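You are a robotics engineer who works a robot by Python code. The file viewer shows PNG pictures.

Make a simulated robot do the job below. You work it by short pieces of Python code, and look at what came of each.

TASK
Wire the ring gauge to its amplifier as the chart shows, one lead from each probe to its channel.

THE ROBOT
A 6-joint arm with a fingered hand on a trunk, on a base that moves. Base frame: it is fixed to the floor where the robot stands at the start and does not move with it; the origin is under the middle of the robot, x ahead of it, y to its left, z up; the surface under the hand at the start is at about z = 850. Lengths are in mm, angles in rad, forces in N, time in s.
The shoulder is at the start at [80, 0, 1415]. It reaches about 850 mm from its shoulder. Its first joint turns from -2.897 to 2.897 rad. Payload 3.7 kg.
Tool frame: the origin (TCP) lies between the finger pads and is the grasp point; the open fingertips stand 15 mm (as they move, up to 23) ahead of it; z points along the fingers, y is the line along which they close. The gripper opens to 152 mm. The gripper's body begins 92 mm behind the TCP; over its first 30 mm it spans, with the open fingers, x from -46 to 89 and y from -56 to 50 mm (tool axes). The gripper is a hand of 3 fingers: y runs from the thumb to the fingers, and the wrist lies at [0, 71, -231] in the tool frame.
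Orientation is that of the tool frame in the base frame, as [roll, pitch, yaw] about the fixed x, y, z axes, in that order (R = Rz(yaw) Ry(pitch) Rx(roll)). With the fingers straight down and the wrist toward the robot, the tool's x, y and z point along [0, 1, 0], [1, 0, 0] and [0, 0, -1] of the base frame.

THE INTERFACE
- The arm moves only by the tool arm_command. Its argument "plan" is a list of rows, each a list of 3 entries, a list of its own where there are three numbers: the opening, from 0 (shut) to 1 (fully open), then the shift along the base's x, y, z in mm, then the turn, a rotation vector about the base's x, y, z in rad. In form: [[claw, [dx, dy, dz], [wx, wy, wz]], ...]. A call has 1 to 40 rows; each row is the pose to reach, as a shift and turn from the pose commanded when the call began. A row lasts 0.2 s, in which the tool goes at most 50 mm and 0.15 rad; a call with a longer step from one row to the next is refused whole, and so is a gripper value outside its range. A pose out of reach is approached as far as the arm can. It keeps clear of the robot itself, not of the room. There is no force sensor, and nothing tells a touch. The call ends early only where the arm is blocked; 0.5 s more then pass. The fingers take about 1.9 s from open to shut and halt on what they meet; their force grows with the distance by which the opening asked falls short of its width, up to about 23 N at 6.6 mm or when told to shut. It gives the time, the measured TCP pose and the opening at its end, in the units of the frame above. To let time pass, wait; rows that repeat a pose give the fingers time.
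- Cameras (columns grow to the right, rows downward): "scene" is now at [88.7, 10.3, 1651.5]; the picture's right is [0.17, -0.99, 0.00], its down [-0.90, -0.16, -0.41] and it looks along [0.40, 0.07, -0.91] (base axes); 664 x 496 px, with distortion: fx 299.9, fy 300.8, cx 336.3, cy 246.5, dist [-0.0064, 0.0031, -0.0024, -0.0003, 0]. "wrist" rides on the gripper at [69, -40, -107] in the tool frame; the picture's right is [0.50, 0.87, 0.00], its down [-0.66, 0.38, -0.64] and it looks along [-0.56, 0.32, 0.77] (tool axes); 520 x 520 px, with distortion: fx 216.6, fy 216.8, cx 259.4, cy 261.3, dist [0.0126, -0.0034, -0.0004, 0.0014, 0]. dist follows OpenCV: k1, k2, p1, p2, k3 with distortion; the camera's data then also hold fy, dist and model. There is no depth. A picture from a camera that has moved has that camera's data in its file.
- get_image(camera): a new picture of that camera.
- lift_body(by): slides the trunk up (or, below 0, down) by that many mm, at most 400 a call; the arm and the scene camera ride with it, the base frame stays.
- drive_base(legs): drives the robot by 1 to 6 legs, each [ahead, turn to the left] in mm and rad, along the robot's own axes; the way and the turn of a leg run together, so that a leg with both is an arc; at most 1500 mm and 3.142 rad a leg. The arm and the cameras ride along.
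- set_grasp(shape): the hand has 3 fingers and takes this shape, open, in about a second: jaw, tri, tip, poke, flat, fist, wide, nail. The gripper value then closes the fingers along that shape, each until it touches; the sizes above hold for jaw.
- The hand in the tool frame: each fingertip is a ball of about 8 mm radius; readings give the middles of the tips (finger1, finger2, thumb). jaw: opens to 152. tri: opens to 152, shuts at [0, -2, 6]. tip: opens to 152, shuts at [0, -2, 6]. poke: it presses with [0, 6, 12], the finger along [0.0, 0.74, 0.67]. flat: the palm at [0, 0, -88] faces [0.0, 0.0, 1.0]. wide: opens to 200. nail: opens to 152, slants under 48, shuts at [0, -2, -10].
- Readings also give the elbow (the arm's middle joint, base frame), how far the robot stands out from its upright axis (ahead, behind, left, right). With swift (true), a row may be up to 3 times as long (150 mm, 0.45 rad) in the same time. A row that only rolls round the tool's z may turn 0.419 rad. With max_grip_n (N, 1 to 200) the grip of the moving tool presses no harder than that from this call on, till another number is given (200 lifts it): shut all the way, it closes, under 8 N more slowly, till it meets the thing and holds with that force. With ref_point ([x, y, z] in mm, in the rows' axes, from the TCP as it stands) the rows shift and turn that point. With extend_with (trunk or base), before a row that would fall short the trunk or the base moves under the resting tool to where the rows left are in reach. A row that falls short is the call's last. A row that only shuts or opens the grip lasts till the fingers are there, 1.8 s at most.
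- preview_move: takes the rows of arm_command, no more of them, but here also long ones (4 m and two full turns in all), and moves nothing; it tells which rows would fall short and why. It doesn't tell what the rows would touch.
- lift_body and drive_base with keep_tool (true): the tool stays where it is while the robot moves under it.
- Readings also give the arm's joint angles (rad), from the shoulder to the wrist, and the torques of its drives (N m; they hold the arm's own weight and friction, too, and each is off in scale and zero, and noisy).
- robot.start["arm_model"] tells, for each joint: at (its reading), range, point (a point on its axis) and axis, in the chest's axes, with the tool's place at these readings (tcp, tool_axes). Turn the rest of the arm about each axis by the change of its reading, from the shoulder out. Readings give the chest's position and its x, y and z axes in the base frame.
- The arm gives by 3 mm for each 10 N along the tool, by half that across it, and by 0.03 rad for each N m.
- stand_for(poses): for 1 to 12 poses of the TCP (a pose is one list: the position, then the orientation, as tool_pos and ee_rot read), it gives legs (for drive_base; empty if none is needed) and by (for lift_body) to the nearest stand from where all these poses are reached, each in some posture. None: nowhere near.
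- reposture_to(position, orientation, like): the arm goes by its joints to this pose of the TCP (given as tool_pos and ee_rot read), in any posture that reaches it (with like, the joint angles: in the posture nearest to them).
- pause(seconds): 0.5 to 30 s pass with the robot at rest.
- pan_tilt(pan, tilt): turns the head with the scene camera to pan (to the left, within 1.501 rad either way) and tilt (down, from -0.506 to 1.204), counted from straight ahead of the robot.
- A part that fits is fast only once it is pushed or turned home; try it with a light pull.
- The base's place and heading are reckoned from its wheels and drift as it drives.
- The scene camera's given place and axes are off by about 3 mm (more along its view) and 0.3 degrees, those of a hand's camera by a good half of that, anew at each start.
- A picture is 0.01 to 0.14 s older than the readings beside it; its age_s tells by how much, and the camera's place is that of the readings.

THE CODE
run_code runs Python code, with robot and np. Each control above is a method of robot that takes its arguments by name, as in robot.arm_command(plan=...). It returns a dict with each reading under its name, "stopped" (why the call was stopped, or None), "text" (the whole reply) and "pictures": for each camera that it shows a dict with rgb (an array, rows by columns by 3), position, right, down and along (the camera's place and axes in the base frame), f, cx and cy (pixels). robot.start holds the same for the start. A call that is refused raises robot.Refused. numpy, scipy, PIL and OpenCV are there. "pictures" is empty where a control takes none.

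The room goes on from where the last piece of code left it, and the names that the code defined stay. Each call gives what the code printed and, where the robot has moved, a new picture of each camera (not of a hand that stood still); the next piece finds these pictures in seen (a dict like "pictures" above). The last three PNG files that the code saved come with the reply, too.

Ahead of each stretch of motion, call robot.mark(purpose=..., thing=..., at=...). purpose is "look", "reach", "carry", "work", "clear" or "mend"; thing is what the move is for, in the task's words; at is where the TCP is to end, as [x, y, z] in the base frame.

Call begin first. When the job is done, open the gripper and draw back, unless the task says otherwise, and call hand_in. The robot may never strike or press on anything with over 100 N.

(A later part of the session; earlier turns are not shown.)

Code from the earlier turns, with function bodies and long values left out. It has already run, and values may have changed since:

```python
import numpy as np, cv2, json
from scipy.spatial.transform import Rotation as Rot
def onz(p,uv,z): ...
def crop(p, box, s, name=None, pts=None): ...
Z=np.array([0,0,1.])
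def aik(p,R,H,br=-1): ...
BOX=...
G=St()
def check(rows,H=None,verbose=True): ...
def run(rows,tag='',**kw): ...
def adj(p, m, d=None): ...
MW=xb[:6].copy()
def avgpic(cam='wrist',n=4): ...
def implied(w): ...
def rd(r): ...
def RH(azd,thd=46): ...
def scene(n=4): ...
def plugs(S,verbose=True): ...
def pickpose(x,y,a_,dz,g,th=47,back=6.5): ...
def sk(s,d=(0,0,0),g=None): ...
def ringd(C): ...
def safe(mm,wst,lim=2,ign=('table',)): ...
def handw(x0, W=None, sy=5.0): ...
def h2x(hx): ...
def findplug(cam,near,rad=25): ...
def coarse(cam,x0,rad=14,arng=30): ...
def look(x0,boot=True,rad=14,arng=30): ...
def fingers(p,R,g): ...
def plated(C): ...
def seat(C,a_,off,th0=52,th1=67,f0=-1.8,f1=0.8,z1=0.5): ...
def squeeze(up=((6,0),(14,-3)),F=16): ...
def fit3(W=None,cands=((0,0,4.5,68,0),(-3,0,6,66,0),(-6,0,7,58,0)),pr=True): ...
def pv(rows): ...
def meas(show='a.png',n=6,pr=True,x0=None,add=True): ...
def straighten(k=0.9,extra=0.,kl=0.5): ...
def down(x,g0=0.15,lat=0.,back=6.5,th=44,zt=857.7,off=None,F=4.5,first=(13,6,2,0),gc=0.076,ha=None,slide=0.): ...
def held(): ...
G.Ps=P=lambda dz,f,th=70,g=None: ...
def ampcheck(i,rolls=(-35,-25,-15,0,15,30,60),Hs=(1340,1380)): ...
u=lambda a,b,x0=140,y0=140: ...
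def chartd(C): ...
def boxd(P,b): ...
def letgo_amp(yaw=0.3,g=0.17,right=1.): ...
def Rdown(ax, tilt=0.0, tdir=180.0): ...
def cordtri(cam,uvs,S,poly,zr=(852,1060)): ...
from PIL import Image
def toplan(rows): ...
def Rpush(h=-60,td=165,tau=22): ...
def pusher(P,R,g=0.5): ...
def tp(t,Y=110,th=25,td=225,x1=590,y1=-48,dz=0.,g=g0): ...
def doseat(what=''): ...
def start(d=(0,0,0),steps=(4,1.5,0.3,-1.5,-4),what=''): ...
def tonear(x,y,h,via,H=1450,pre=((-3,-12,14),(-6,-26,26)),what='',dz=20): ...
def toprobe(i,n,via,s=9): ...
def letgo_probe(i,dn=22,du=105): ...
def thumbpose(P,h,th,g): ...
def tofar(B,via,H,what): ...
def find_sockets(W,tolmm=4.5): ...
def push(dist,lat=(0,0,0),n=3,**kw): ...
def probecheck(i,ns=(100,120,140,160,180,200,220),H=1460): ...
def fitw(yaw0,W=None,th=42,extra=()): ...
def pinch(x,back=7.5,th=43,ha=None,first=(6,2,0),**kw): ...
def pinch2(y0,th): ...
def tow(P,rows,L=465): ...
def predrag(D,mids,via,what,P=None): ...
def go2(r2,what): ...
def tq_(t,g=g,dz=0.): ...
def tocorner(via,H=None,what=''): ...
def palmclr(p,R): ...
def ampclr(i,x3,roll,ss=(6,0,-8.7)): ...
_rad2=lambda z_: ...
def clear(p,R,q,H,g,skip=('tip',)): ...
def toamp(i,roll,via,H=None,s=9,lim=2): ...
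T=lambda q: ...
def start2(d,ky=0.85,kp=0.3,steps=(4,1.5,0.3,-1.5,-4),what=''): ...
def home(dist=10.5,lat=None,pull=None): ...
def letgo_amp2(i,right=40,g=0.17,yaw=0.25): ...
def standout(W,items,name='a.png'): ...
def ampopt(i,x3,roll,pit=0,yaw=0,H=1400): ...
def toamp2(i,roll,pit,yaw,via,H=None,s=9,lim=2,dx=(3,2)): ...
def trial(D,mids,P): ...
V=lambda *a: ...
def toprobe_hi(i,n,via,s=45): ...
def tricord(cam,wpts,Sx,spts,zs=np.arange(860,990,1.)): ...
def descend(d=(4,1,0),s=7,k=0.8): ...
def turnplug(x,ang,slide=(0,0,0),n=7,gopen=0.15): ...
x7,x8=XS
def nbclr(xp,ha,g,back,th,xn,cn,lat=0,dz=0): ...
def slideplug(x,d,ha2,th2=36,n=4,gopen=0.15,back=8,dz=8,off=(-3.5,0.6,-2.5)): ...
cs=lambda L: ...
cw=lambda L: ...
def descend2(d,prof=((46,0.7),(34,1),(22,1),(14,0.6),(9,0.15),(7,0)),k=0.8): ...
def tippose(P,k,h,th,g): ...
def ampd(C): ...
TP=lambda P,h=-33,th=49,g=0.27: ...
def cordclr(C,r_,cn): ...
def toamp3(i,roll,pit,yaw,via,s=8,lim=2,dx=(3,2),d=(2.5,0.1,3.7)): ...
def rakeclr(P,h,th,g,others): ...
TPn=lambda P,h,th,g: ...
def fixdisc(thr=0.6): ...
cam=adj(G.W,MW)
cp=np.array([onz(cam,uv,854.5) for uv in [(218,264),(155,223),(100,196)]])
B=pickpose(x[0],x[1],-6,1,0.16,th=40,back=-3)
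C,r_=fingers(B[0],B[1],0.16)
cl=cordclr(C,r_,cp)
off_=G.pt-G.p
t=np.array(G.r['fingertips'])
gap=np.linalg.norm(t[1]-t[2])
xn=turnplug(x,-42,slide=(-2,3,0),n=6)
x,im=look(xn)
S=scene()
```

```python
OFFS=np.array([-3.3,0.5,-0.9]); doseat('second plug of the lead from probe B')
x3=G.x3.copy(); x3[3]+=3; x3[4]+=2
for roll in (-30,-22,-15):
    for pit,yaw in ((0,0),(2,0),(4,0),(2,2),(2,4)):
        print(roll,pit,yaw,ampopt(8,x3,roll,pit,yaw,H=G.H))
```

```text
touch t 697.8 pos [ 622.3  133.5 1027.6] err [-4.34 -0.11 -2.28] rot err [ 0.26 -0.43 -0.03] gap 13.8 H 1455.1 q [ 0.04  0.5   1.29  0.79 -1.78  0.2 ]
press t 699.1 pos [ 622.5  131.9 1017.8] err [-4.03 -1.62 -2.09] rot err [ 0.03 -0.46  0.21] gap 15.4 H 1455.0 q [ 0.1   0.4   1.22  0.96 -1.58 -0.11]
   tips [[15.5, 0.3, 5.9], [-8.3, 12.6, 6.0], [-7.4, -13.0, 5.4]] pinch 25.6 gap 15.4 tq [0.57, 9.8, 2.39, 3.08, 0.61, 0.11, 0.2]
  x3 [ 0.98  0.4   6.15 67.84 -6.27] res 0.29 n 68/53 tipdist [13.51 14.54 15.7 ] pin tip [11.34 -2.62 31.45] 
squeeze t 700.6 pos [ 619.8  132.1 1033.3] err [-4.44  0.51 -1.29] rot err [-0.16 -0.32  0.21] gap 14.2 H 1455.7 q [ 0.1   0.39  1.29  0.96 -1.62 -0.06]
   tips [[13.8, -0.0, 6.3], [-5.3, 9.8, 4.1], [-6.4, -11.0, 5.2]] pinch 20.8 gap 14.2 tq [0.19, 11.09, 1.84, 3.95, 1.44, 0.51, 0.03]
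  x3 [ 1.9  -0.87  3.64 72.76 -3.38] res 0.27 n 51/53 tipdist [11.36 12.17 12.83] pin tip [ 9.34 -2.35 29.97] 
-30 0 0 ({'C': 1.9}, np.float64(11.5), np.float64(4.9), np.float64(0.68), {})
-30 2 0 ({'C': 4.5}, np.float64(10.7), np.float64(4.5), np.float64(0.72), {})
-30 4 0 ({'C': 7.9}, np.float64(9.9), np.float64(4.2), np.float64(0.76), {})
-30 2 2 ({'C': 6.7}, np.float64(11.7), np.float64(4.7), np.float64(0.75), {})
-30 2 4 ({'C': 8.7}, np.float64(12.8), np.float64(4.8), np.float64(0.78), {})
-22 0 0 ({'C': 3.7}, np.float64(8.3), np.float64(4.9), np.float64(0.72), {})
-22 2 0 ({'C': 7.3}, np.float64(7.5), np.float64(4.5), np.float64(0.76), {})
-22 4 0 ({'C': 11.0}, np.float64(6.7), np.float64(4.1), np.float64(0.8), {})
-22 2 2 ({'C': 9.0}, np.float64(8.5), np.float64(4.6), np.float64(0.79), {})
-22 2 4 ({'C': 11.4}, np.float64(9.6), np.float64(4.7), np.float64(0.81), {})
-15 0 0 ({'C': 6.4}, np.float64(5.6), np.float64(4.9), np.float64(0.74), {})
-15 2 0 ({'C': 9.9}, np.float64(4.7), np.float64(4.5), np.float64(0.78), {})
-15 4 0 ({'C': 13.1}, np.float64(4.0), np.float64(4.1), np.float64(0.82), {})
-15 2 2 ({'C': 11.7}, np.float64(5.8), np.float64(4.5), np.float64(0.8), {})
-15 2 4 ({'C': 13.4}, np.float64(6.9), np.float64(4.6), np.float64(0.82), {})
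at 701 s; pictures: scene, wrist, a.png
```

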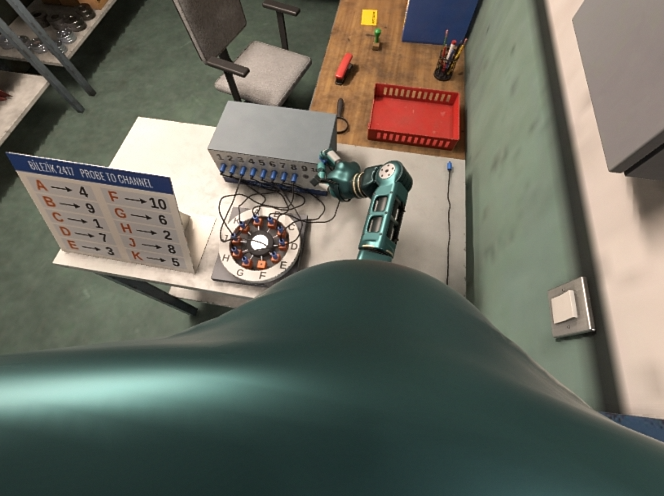

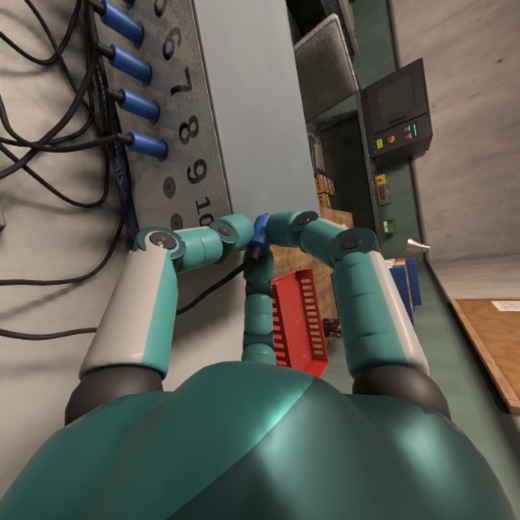

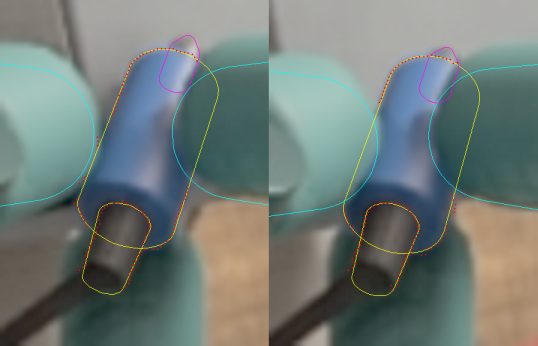

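```python
e=toamp3(8,-18,2,0.5,[(598,148,1048),(584,183,1012)])
```

```text
rows 9 margin 0.36 max dq 0.26 q end [-0.52  0.15  1.31 -0.01 -0.62  1.03] {'amp': (19, 'knuck', 0), 'plate': (43, 'fing', 8), 'ring': (30, 'fing', 8), 'c7': (8, 'knuck', 7), 'p1': (20, 'palm', 7), 'p4': (20, 'palm', 4), 'c6': (34, 'knuck', 8), 'p0': (45, 'cam', 8), 'p6': (20, 'palm', 4), 'p3': (20, 'palm', 5), 'p2': (13, 'palm', 8)}
every row is in reach
to ch t 702.9 pos [587.8 195.2 947. ] err [-2.24 -1.32 -2.34] rot err [-0.1  -0.06  0.13] gap 13.6 H 1455.7 q [-0.52  0.14  1.32 -0.01 -0.62  1.03]
   tips [[13.8, -0.0, 6.3], [-5.3, 9.8, 4.1], [-6.4, -11.0, 5.2]] pinch 20.8 gap 13.6 tq [0.91, 7.9, 1.86, 4.87, 0.19, 1.2, -0.01]
  x3 [ 1.25 -0.86  4.48 73.82 -1.96] res 0.29 n 46/51 tipdist [12.05 12.   12.44] pin tip [ 8.49 -1.75 30.94] 
  locate c8 arc 0 sd [0.71 0.48 0.33] res 0.0 tool-cmd [-3.22 -1.5  -3.1 ]
  tip-socket [-8.05 -1.31  0.41] axis off 1.8 deg [ 1.    0.03 -0.  ]
palm {'C': 9.8}
at 703 s; pictures: scene, wrist, a.png, s.png
```

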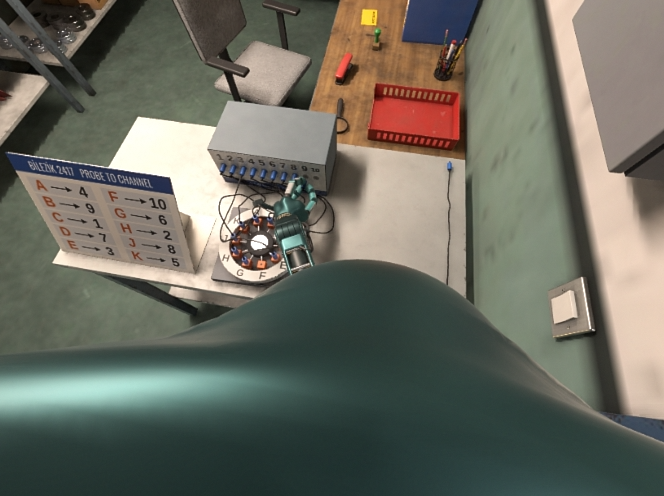

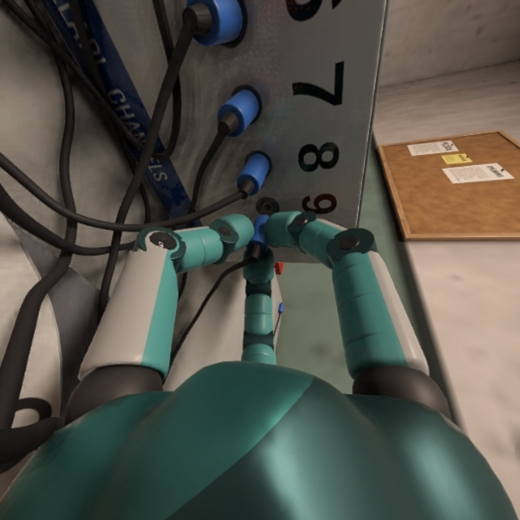

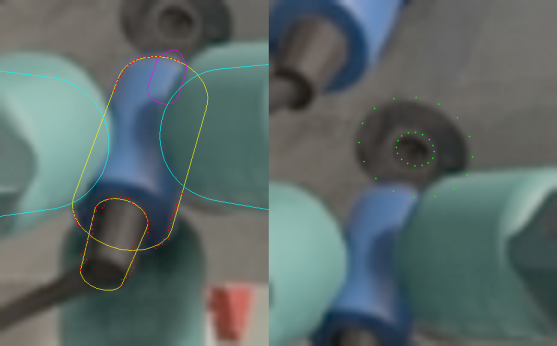

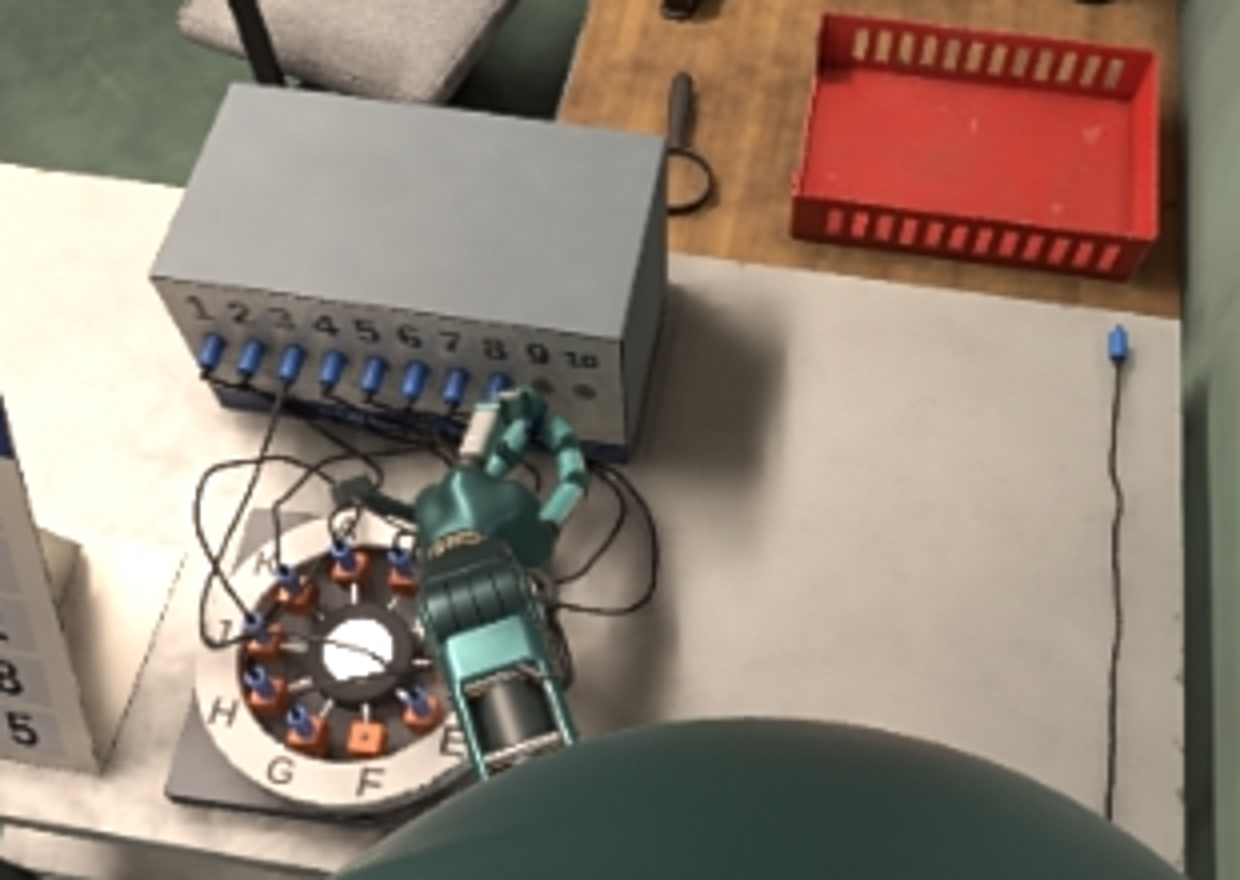

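```python
def near(d,ky=0.7,kp=0.0,steps=(6,4,2.2),what=''):
    G.off=G.pt-G.p; v=np.cross(G.Rt@G.a,G.Sa); G.Rs=Rot.from_rotvec(v*[0,kp,ky]).as_matrix()@G.R; G.dR=G.Rt@G.R.T
    rows=[sk(s,d) for s in steps]; mm,dq,wst=check(rows+[sk(-9,d)]); safe(mm,wst,lim=0,ign=('table','amp'))
    robot.mark(purpose='work',thing=what,at=[float(v) for v in sk(-9,d)[0]]); r=run(rows,'near'); rd(r); return meas()
e=near(V(0,0.1,0.6),what='plug into channel 9',steps=(5.5,3,1.5))
```

```text
rows 4 margin 0.78 max dq 0.04 q end [-0.51  0.21  1.23 -0.03 -0.6   1.06] {'amp': (5, 'knuck', 3), 'plate': (44, 'fing', 0), 'ring': (31, 'fing', 0), 'c7': (3, 'knuck', 3), 'p1': (20, 'palm', 0), 'p4': (51, 'flange', 0), 'c6': (26, 'fing', 3), 'p0': (44, 'cam', 0), 'p3': (26, 'flange', 0), 'c5': (52, 'fing', 3), 'p2': (13, 'palm', 0)}
near t 704.0 pos [593.8 199.5 947.7] err [-2.77  0.88 -1.83] rot err [-0.06  0.07  0.34] gap 13.4 H 1455.7 q [-0.53  0.17  1.28 -0.05 -0.61  1.08]
   tips [[13.8, -0.0, 6.3], [-5.3, 9.8, 4.1], [-6.4, -11.0, 5.2]] pinch 20.8 gap 13.4 tq [1.11, 8.66, 2.02, 4.54, 0.08, 1.43, 0.0]
  x3 [ 1.33 -1.05  4.44 74.89 -3.03] res 0.27 n 46/46 tipdist [12.06 12.17 12.39] pin tip [ 8.09 -2.43 31.01] 
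  locate  arc 24 sd [0.71 0.49 0.34] res 7.6 tool-cmd [-2.96 -0.09 -2.93]
  tip-socket [-1.26  2.06  0.14] axis off 2.1 deg [ 1.    0.03 -0.03]
at 704 s; pictures: scene, wrist, a.png
```

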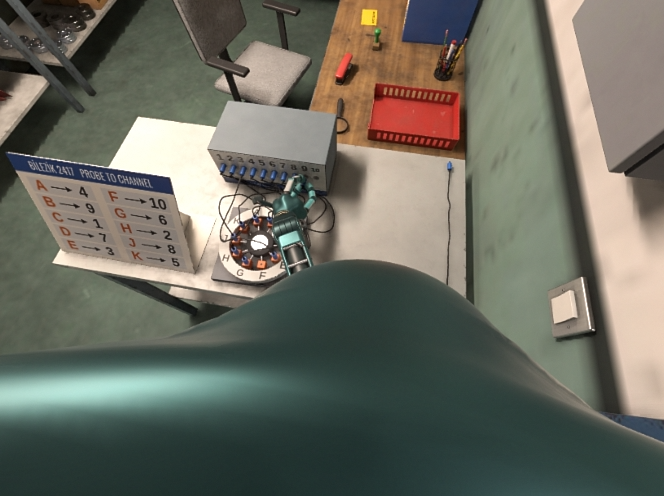

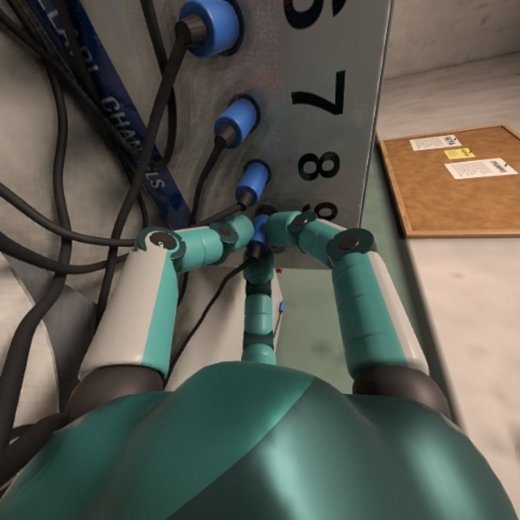

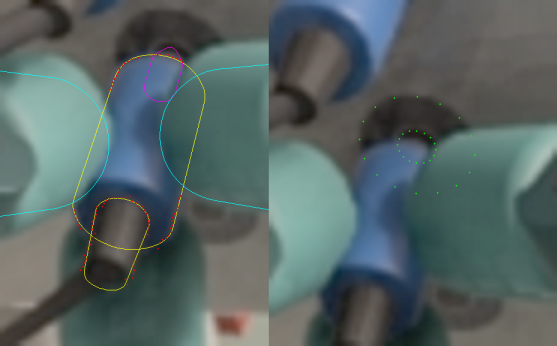

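```python
G.off=G.pt-G.p+np.array([-2.5,0,0])
r=push(9,lat=(0,-1.0,0),n=5); e=meas(); print(palmclr(G.pt,G.Rt))
```

```text
push t 705.2 pos [599.6 197.8 948.7] err [-5.97  0.15 -0.83] rot err [-0.13  0.04  0.36] gap 13.5 H 1456.5 q [-0.52  0.19  1.25 -0.03 -0.61  1.06]
   tips [[13.6, 0.7, 5.2], [-5.3, 9.8, 4.1], [-6.4, -11.0, 5.2]] pinch 20.8 gap 13.5 tq [2.62, 10.75, 1.81, 4.73, -0.19, 1.8, 0.09]
  x3 [ 1.09 -1.06  4.01 75.8  -2.28] res 0.28 n 34/52 tipdist [12.36 12.14 12.24] pin tip [ 7.35 -2.08 30.71] 
  locate  arc 22 sd [0.7  0.48 0.36] res 0.9 tool-cmd [-7.25  0.46 -2.53]
  tip-socket [2.94 1.14 0.1 ] axis off 2.3 deg [ 1.    0.01 -0.04]
{'C': 15.3}
at 705 s; pictures: scene, wrist, a.png
```

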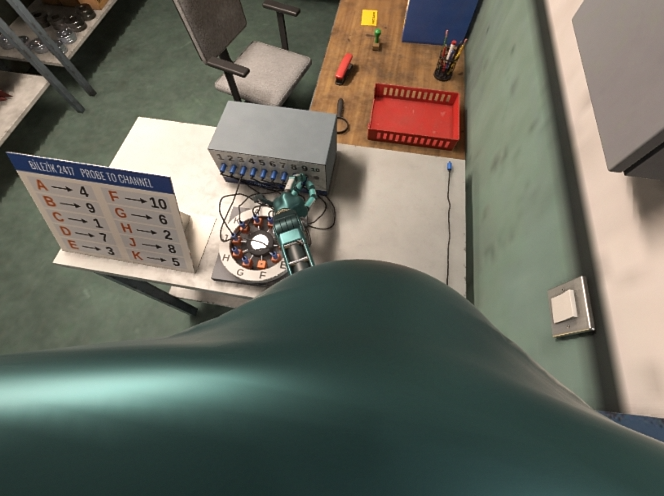

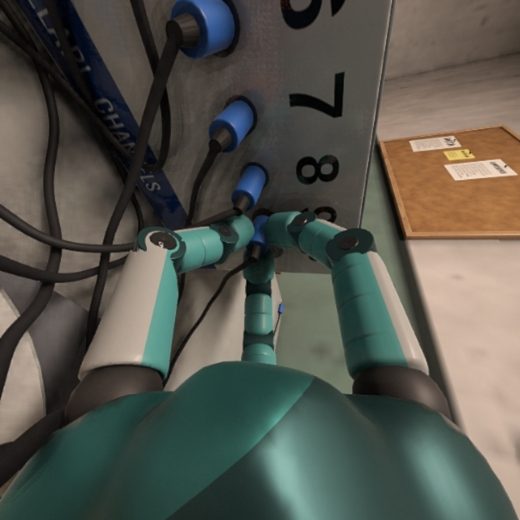

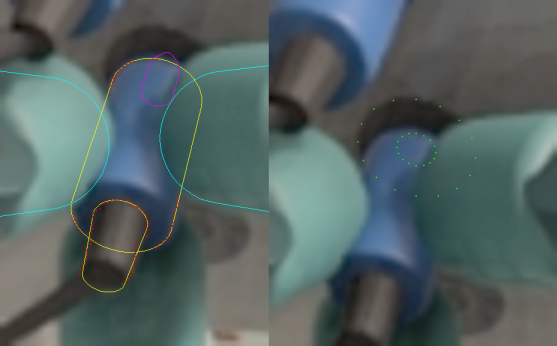

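```python
print(home(9.8,lat=(0,0.2,-0.8),pull=5.8))
```

```text
push t 706.4 pos [604.2 199.5 946.7] err [-11.17   1.62  -2.03] rot err [-0.13  0.04  0.24] gap 13.3 H 1455.4 q [-0.51  0.21  1.22 -0.02 -0.59  1.04]
   tips [[12.3, -0.3, 5.0], [-5.3, 9.8, 4.1], [-6.4, -11.0, 5.2]] pinch 20.8 gap 13.3 tq [3.97, 12.36, 2.14, 5.38, -0.31, 2.34, -0.15]
  x3 [ 1.86 -1.5   2.81 71.39 -3.23] res 0.38 n 48/48 tipdist [11.44 12.66 12.25] pin tip [ 9.61 -2.87 29.  ] 
  locate  arc 0 sd [0.85 0.85 0.85] res 0.0 tool-cmd [-10.84   1.09  -2.12]
  tip-socket [8.16 3.55 1.83] axis off 2.9 deg [1.   0.05 0.02]
  depth 8.2, give 5.4
push t 707.3 pos [605.3 198.4 945.4] err [ 1.11  0.56 -3.33] rot err [-0.05 -0.26  0.31] gap 13.0 H 1455.2 q [-0.52  0.2   1.23 -0.04 -0.59  1.06]
   tips [[12.7, 0.5, 4.8], [-5.3, 9.8, 4.1], [-6.4, -11.0, 5.2]] pinch 20.8 gap 13.0 tq [-0.64, 7.53, 1.79, 3.23, 0.61, 0.55, 0.13]
  x3 [ 1.47 -1.33  4.48 71.9  -3.91] res 0.24 n 47/48 tipdist [11.82 12.31 12.2 ] pin tip [ 9.52 -3.11 30.63] 
  locate  arc 0 sd [0.85 0.85 0.85] res 0.0 tool-cmd [ 0.32  0.31 -2.48]
  tip-socket [9.69 2.78 1.07] axis off 3.2 deg [1.   0.06 0.02]
  pulled: depth 9.7, give -5.8
True
at 707 s; pictures: scene, wrist, a.png
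```

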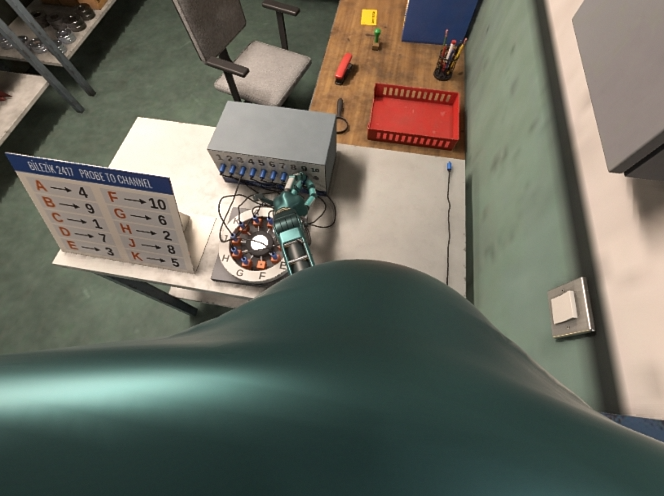

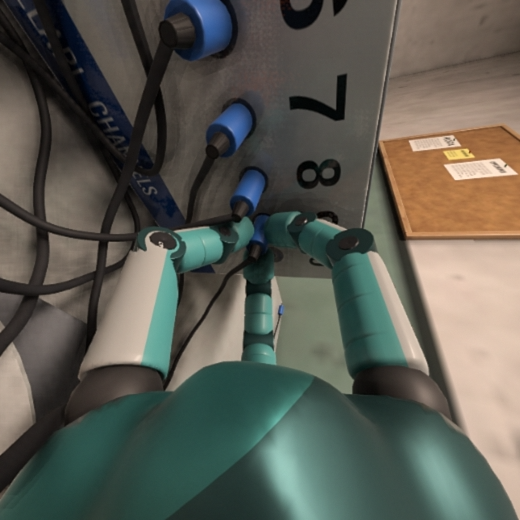

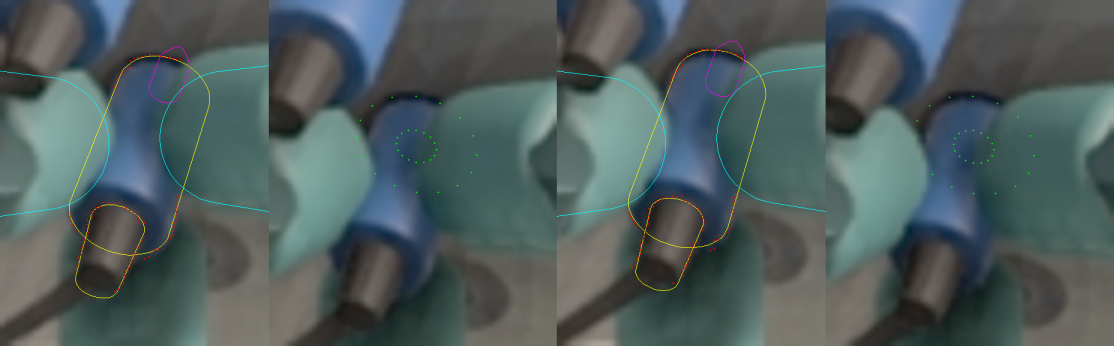

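```python
letgo_amp2(8)
o=standout(G.W,[('c',6),('c',7),('c',8)])
```

```text
rows 7 margin 0.60 max dq 0.16 q end [-0.25  0.13  1.79  0.41 -1.4   0.65] {'amp': (6, 'knuck', 0), 'plate': (44, 'fing', 1), 'ring': (32, 'fing', 0), 'c7': (6, 'knuck', 0), 'p1': (20, 'palm', 0), 'p4': (20, 'palm', 3), 'c6': (27, 'fing', 0), 'p0': (47, 'cam', 0), 'p6': (20, 'palm', 3), 'p3': (20, 'palm', 2), 'c5': (53, 'fing', 0), 'c8': (8, 'knuck', 0), 'p2': (20, 'palm', 0)}
every row is in reach
let go t 709.6 pos [ 568.   159.2 1016.9] err [-4.19  1.36 -3.83] rot err [ 0.08 -0.04  0.2 ] gap 24.3 H 1455.3 q [-0.26  0.12  1.8   0.41 -1.39  0.64]
at 710 s; pictures: scene, wrist, w.png, s.png, a.png
```

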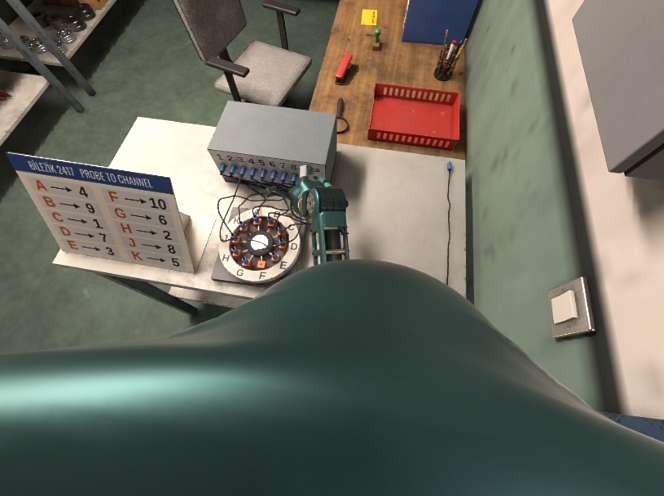

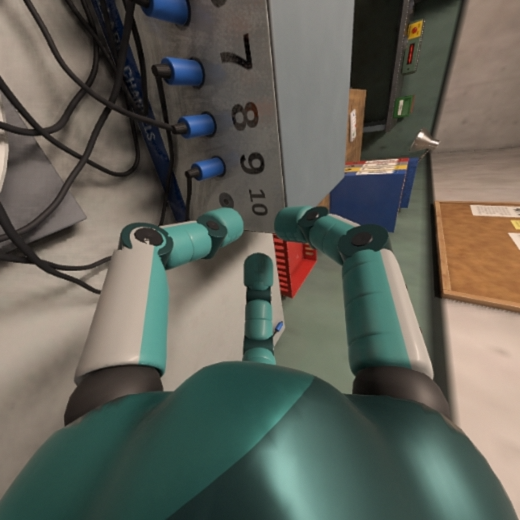

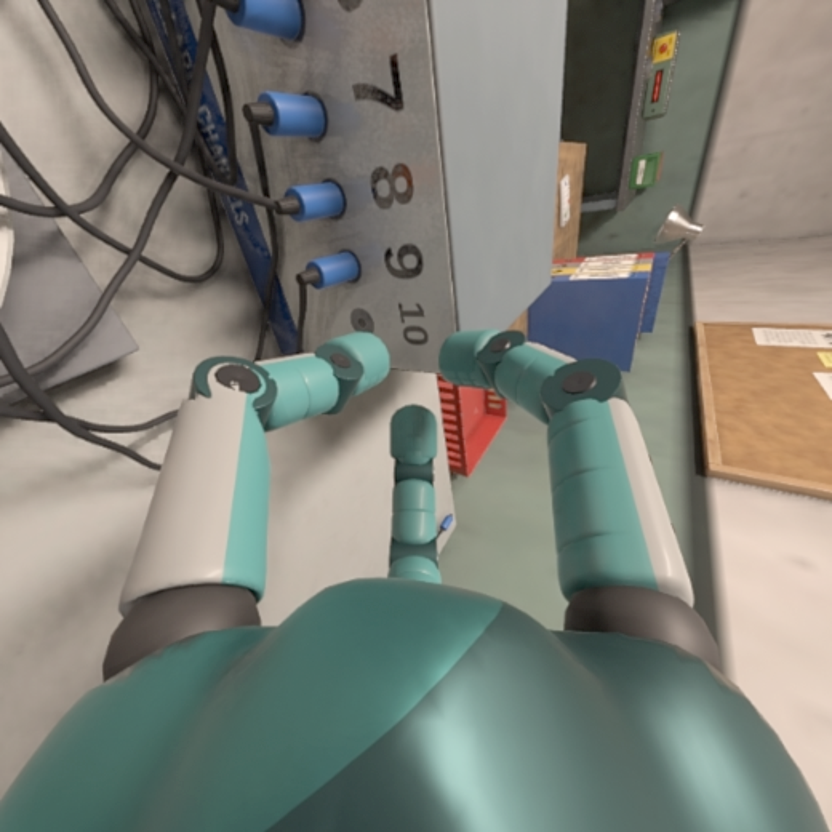

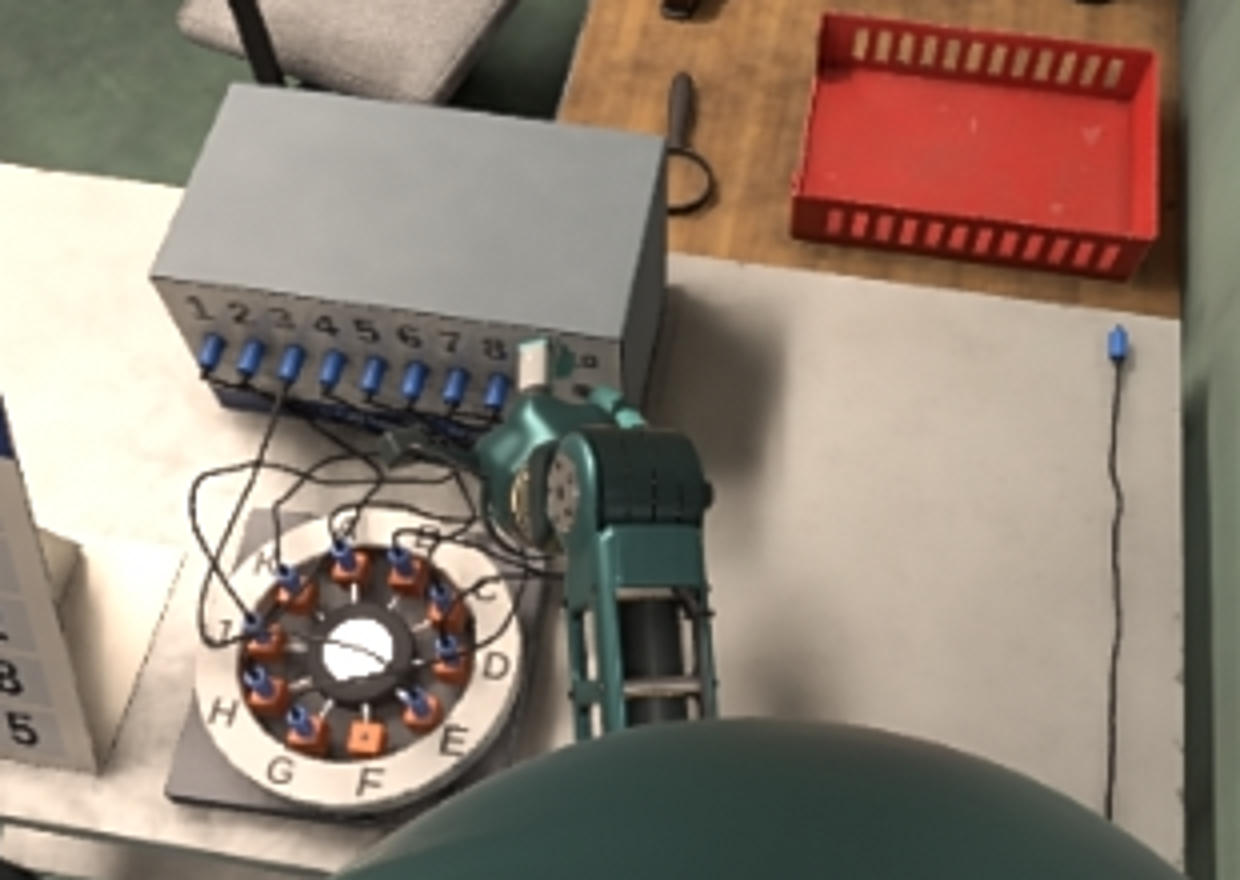

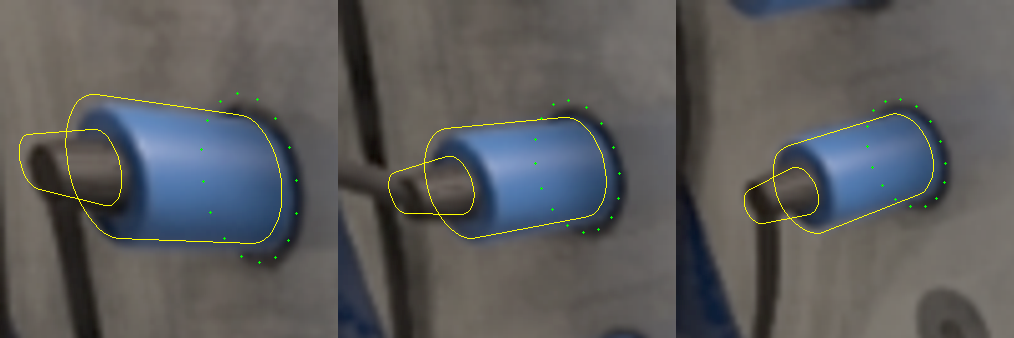

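```python
print(BOX['wall'])
for h in (185,192,198):
  for th in (33,42):
    for g in (0.55,0.7,0.85):
        B=tippose((344,-276.5,862),2,h,th,g); q,m=aik(B[0],B[1],G.H); C,r_=fingers(B[0],B[1],g)
        print(h,th,g,rakeclr((344,-276.5,862),h,th,g,[x8]),'finger-wall %.0f'%(boxd(C,BOX['wall'])-r_).min(),'m up %.2f'%aik(B[0]+Z*60,B[1],G.H)[1])
```

```text
((-500, -900, 0), (2000, -325, 2500))
185 33 0.55 ('m 0.24', [2.8], 'table 2.7', {'wall': (2, 'cam')}, array([ 322., -234.,  881.])) finger-wall 31 m up 0.11
185 33 0.7 ('m 0.24', [2.9], 'table 2.7', {'wall': (12, 'cam')}, array([ 317., -225.,  884.])) finger-wall 37 m up 0.11
185 33 0.85 ('m 0.24', [2.6], 'table 2.6', {'wall': (21, 'cam')}, array([ 311., -215.,  887.])) finger-wall 39 m up 0.11
185 42 0.55 ('m 0.27', [2.8], 'table 2.7', {'wall': (4, 'cam')}, array([ 325., -234.,  883.])) finger-wall 32 m up 0.11
185 42 0.7 ('m 0.26', [2.9], 'table 2.6', {'wall': (14, 'cam')}, array([ 320., -224.,  887.])) finger-wall 37 m up 0.11
185 42 0.85 ('m 0.25', [2.4], 'table 2.6', {'wall': (23, 'cam')}, array([ 315., -215.,  891.])) finger-wall 39 m up 0.11
192 33 0.55 ('m 0.12', [2.8], 'table 2.7', {'wall': (4, 'cam')}, array([ 317., -237.,  881.])) finger-wall 35 m up 0.00
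192 33 0.7 ('m 0.12', [2.9], 'table 2.7', {'wall': (13, 'cam')}, array([ 310., -229.,  884.])) finger-wall 38 m up 0.00
192 33 0.85 ('m 0.12', [2.4], 'table 2.6', {'wall': (22, 'cam')}, array([ 304., -220.,  887.])) finger-wall 40 m up 0.00
192 42 0.55 ('m 0.16', [2.8], 'table 2.7', {'wall': (9, 'cam')}, array([ 320., -237.,  883.])) finger-wall 35 m up 0.01
192 42 0.7 ('m 0.15', [2.8], 'table 2.6', {'wall': (17, 'cam')}, array([ 314., -228.,  887.])) finger-wall 38 m up 0.01
192 42 0.85 ('m 0.15', [2.0], 'table 2.6', {'wall': (26, 'cam')}, array([ 308., -219.,  891.])) finger-wall 40 m up 0.00
198 33 0.55 ('m 0.02', [2.8], 'table 2.7', {'wall': (6, 'cam')}, array([ 313., -240.,  881.])) finger-wall 36 m up -0.10
198 33 0.7 ('m 0.02', [2.8], 'table 2.7', {'wall': (14, 'cam')}, array([ 306., -232.,  884.])) finger-wall 39 m up -0.10
198 33 0.85 ('m 0.02', [2.2], 'table 2.6', {'wall': (22, 'cam')}, array([ 298., -224.,  887.])) finger-wall 40 m up -0.10
198 42 0.55 ('m 0.06', [2.8], 'table 2.7', {'wall': (13, 'cam')}, array([ 316., -239.,  883.])) finger-wall 36 m up -0.08
198 42 0.7 ('m 0.06', [2.5], 'table 2.6', {'wall': (21, 'cam')}, array([ 309., -231.,  887.])) finger-wall 39 m up -0.08
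198 42 0.85 ('m 0.05', [1.6], 'table 2.6', {'wall': (29, 'cam')}, array([ 302., -223.,  891.])) finger-wall 40 m up -0.09
at 710 s; pictures: none, as the robot has not moved
```

```python
offn=V(-3.0,1.2,-2.8)
B=TPn((344,-276,883),185,40,0.85)
tofar(B,[(505,70,1062),(390,-120,1000),B[0]+[10,22,45]],G.H,'plug of the lead for probe F')
avgpic(n=2); x,im=look(x8,rad=10,arng=20); Image.fromarray(im).save('a.png'); pt,Rt=implied(G.W); print([(pt+Rt@np.array(t)).round(1) for t in G.r['fingertips']])
```

```text
rows 25 margin 0.13 max dq 0.20 q end [ 0.39  0.25  1.38 -0.65 -1.58 -2.81] {'amp': (52, 'knuck', 0), 'wall': (22, 'cam', 24), 'table': (32, 'knuck', 24)}
rows 1 margin 0.19 max dq 0.00 q end [ 0.39  0.25  1.38 -0.65 -1.58 -2.81] {'wall': (22, 'cam', 0), 'table': (32, 'knuck', 0)}
every row is in reach
over t 715.1 pos [ 313.6 -214.9  909.7] err [-3.48  0.7  -4.44] rot err [0.12 0.32 0.51] gap 127.9 H 1455.3 q [ 0.39  0.24  1.38 -0.65 -1.57 -2.81]
   tips [[72.7, -0.5, 6.2], [-36.3, 61.9, 5.1], [-36.1, -62.8, 5.5]] pinch 124.7 gap 127.9 tq [1.47, 8.35, 1.55, 3.68, -0.52, 0.04, 0.05]
  coarse [ 340.63 -260.72  179.76] lying [ 340.53 -260.5   181.62] res 0.29 n 99 implied-cmd [-4.15  1.56 -3.31]
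[array([ 253.8, -220.2,  953.1]), array([ 331.4, -150. ,  883.6]), array([ 342.7, -274.2,  883.2])]
at 715 s; pictures: scene, wrist, a.png
```

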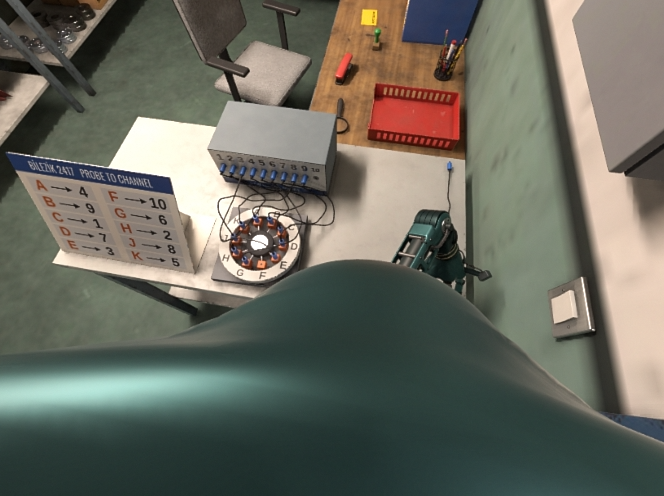

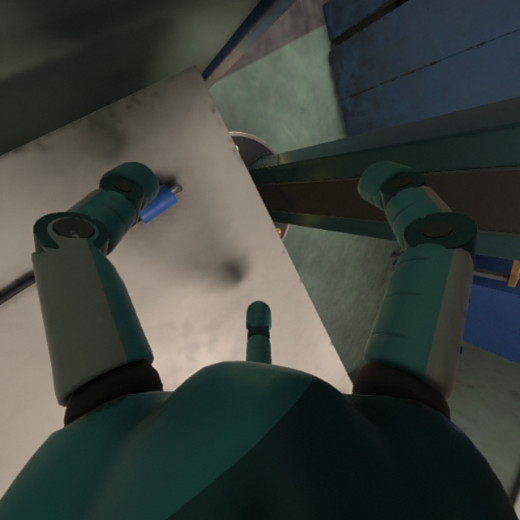

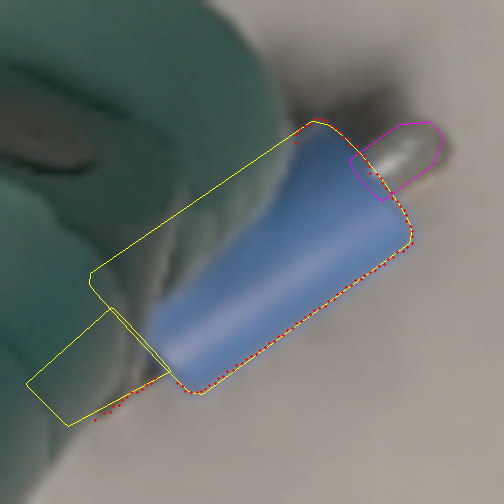

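```python
offn=V(-4.2,2.9,-2.6)
xn=[340.5,-198,179]; Bh=pickpose(xn[0],xn[1],181,9,0.17,th=41.5,back=7); Bh=(Bh[0]-V(-3.2,1.2,-1.8),Bh[1],Bh[2])
rows=[TPn((344.5,-278,873),185,40,0.85),TPn((345,-277.5,864),185,40,0.85)]
for y_,g_ in [(-272,0.81),(-263,0.73),(-254,0.64),(-245,0.55),(-236,0.46),(-227,0.38),(-220,0.3),(-215,0.24),(-213.5,0.19)]:
    f=(0.85-g_)/0.66; rows.append(TPn((345+0.5*f,y_,862.3),185-3.5*f,40+1.5*f,g_))
rows.append(Bh)
real=[(k[0]+offn,k[1],k[2]) for k in rows]; mm,dq,wst=check(real); safe(mm,wst,lim=12)
robot.mark(purpose='work',thing='roll the loose plug out from the wall',at=[float(v) for v in Bh[0]]); r=run(rows,'roll'); rd(r)
avgpic(n=3); x,im=look(xn,rad=18,arng=30); Image.fromarray(im).save('a.png')
```

```text
rows 12 margin 0.22 max dq 0.04 q end [ 0.33  0.38  1.02 -0.66 -1.5  -2.58] {'wall': (22, 'cam', 0), 'table': (5, 'knuck', 10)}
roll t 717.9 pos [ 343.5 -198.7  877.3] err [-5.01  0.42 -1.35] rot err [-0.03 -0.03  0.34] gap 26.9 H 1455.3 q [ 0.33  0.38  1.02 -0.67 -1.5  -2.59]
   tips [[21.1, -0.3, 5.8], [-11.1, 18.0, 6.2], [-11.3, -18.9, 6.6]] pinch 36.9 gap 26.9 tq [1.3, 9.45, 2.15, 3.64, -0.53, -0.11, 0.11]
  coarse [ 351.26 -203.67  156.55] lying [ 350.83 -203.56  158.54] res 0.26 n 77 implied-cmd [-4.13  1.47 -2.72]
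at 718 s; pictures: scene, wrist, a.png
```

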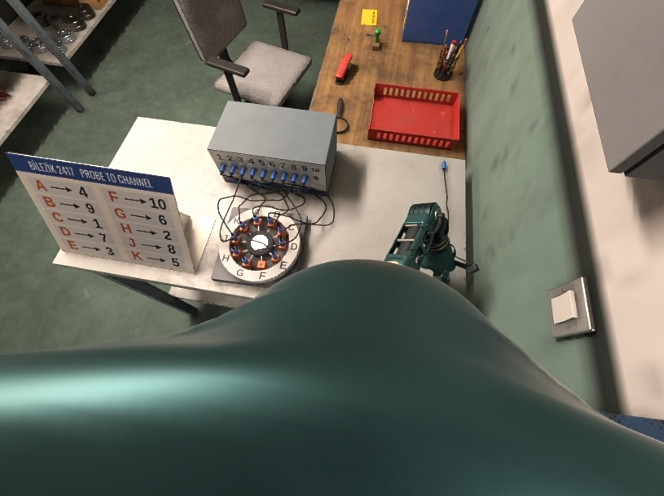

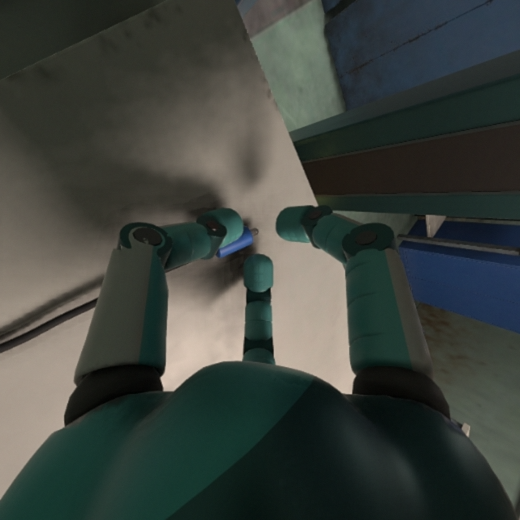

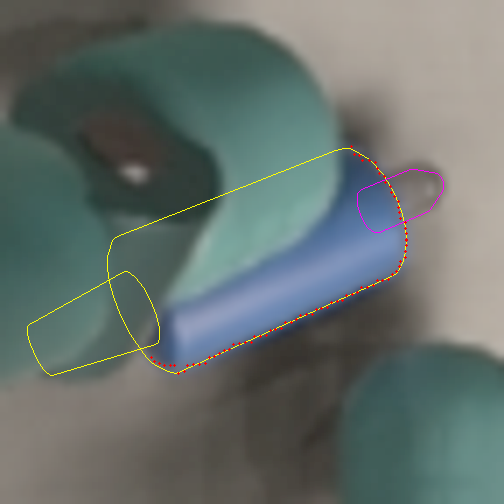

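```python
cam=adj(G.W,MW); cp=np.array([onz(cam,uv,854.5) for uv in [(200,257),(168,272),(95,303),(0,347)]]); print(cp.round())
for ha in (159,163,167):
    B=pickpose(x[0],x[1],ha,0.2,0.17,th=42,back=7.8); q,m=aik(B[0],B[1],G.H); C,r_=fingers(B[0],B[1],0.17)
    print(ha,'m %.2f'%m,q,cordclr(C,r_,cp),{k:v for k,v in clear(B[0],B[1],q,G.H,0.17).items() if k=='wall'})
```

```text
[[ 373. -210.  854.]
 [ 393. -217.  854.]
 [ 428. -231.  854.]
 [ 463. -243.  854.]]
159 m 0.07 [ 0.44  0.69  0.41 -0.62 -1.42 -2.19] 10.5 {'wall': (16, 'cam')}
163 m 0.11 [ 0.42  0.63  0.52 -0.63 -1.44 -2.26] 11.8 {'wall': (18, 'cam')}
167 m 0.15 [ 0.4   0.59  0.61 -0.64 -1.45 -2.33] 11.7 {'wall': (20, 'cam')}
at 718 s; pictures: none, as the robot has not moved
```

```python
robot.mark(purpose='reach',thing='plug of the lead for probe F',at=[357.,-206.,868.])
rows=[(lambda B:(B[0]-(G.pt-G.p),B[1],B[2]))(pickpose(x[0]-3*(1-t),x[1]+2*(1-t),181+(163-181)*t,9,0.17,th=42,back=7.8)) for t in (0.4,0.8)]
off_=G.pt-G.p; mm,dq,wst=check(rows); safe(mm,wst,lim=10); run(rows,'turn'); avgpic(n=2)
x,im=look(x,rad=6,arng=12); Image.fromarray(im).save('b.png')
pinch(x,back=7.8,th=42,ha=163,first=(7,4,2,0))
```

```text
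rows 2 margin 0.20 max dq 0.13 q end [ 0.4   0.58  0.68 -0.64 -1.5  -2.36] {'wall': (19, 'cam', 1), 'table': (11, 'knuck', 0)}
turn t 719.1 pos [ 357.2 -205.3  877.9] err [-2.7   0.65 -1.69] rot err [-0.11  0.2   0.18] gap 25.2 H 1458.1 q [ 0.4   0.57  0.67 -0.64 -1.49 -2.35]
  coarse [ 351.46 -205.18  161.81] lying [ 351.45 -205.17  159.92] res 0.23 n 95 implied-cmd [-3.33  0.91 -3.43]
pinch t 721.1 pos [ 357.3 -207.2  869.2] err [-3.15  1.06 -1.1 ] rot err [-0.13 -0.12  0.1 ] gap 18.1 H 1457.4 q [ 0.42  0.66  0.46 -0.64 -1.41 -2.24]
   tips [[10.2, -0.3, 3.1], [-7.2, 13.6, 4.7], [-8.2, -12.4, 5.0]] pinch 26.0 gap 18.1 tq [0.64, 10.55, 2.18, 2.08, 0.23, 0.13, 0.29]
  x3 [-12.09   0.66  13.09  36.72  -1.08] res 0.23 n 38/28 tipdist [15.69 13.6  13.35] delta -3.6 back 10.2 pin [15.63  0.01 26.68]
lift t 722.1 pos [ 357.4 -207.3  884.1] err [-3.05  0.96 -3.2 ] rot err [ 0.02 -0.12 -0.11] gap 17.0 H 1457.4 q [ 0.42  0.58  0.68 -0.63 -1.52 -2.33]
   tips [[12.2, 0.3, 3.5], [-7.2, 13.6, 4.7], [-8.2, -12.4, 5.0]] pinch 26.0 gap 17.0 tq [0.69, 10.81, 1.73, 3.32, -0.49, -0.28, 0.02]
  x3 [-12.7    0.55  13.55  36.97  -0.66] res 0.17 n 47/36 tipdist [16.98 13.81 13.35] delta -3.9 back 10.2 pin [15.3   0.14 27.08]
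at 722 s; pictures: scene, wrist, b.png, a.png
```

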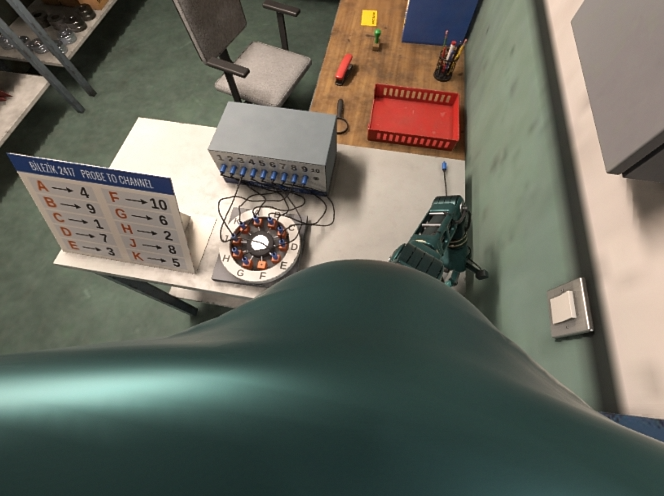

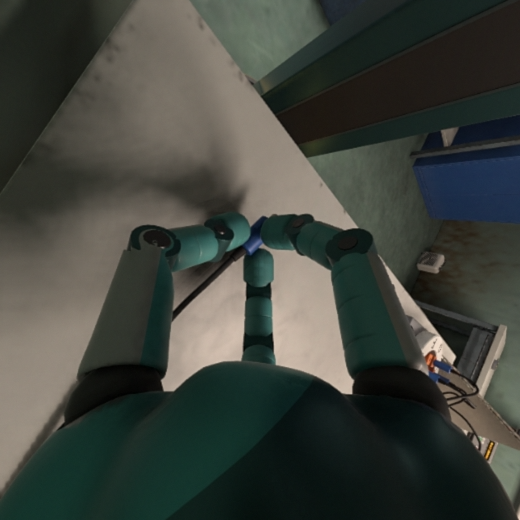

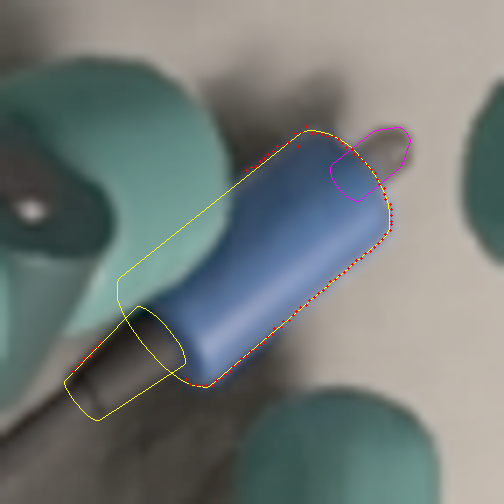

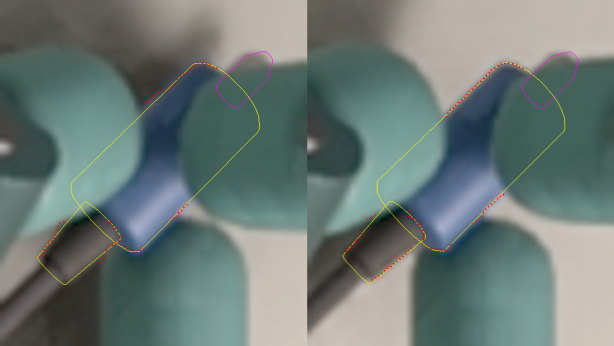

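```python
S=scene(); pl=plugs(S,verbose=False); Pf=max(pl,key=lambda k:k[0]); print(Pf)
D=(V(105,-163,936),RH(170,38),G.g)
mids=[(V(300,-190,910),RH(166,41),G.g),(V(205,-172,930),RH(169,39),G.g)]
r1=trial(D,mids,Pf[:2])
r2=predrag(D,mids,via=[(280,-125,1005),(465,-35,1055),(590,95,1052)],what='lead for probe F',P=Pf[:2])
```

```text
(np.float64(815.5955662165563), np.float64(-238.7863763844987), np.float64(-1.5454203777425164))
[0.35, 0.31, 0.26, 0.23, 0.22, 0.22, 0.21, 0.16, 0.12, 0.1]
rows 10 margin 0.10 max dq 0.29 q end [ 0.69 -0.31  2.08 -0.64 -1.65 -2.9 ] {'wall': (20, 'cam', 0), 'table': (27, 'knuck', 0)}
(array([ 561., -212.]), -6)
rows 10 margin 0.10 max dq 0.29 q end [ 0.69 -0.31  2.08 -0.64 -1.65 -2.9 ] {'wall': (20, 'cam', 0), 'table': (27, 'knuck', 0)}
rows 24 margin 0.12 max dq 0.19 q end [ 0.03  0.52  1.29  0.78 -1.82  0.23] {'amp': (18, 'knuck', 23)}
every row is in reach
expect (array([ 561., -212.]), -6)
draw t 724.5 pos [ 101.4 -162.8  932.5] err [-3.6  0.2 -3.5] rot err [0.28 0.11 0.03] gap 15.1 H 1457.4 q [ 0.7  -0.32  2.08 -0.63 -1.63 -2.91]
  px [222.6 168.2] at 677 507 az 11
  px [232.5 169.3] at 678 472 az 7
  px [242.6 171. ] at 677 436 az 4
  px [252.7 172.3] at 678 401 az 6
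  px [263. 174.] at 677 364 az 2
  px [273.2 175.3] at 677 329 az 0
  px [283.6 176.9] at 677 292 az 12
  px [293.6 178.4] at 676 258 az 4
  px [304.  179.6] at 678 222 az -0
  px [434.3 231.7] at 554 -217 az -6
  px [245.  260.2] at 364 333 az 30
  x3 [-13.89   0.47  14.72  33.73  -1.47] res 0.29 n 51/31 tipdist [15.43 13.91 14.34] delta -4.4 back 9.2 pin [16.22 -0.47 26.1 ]
at 724 s; pictures: scene, wrist, s.png, b.png
```

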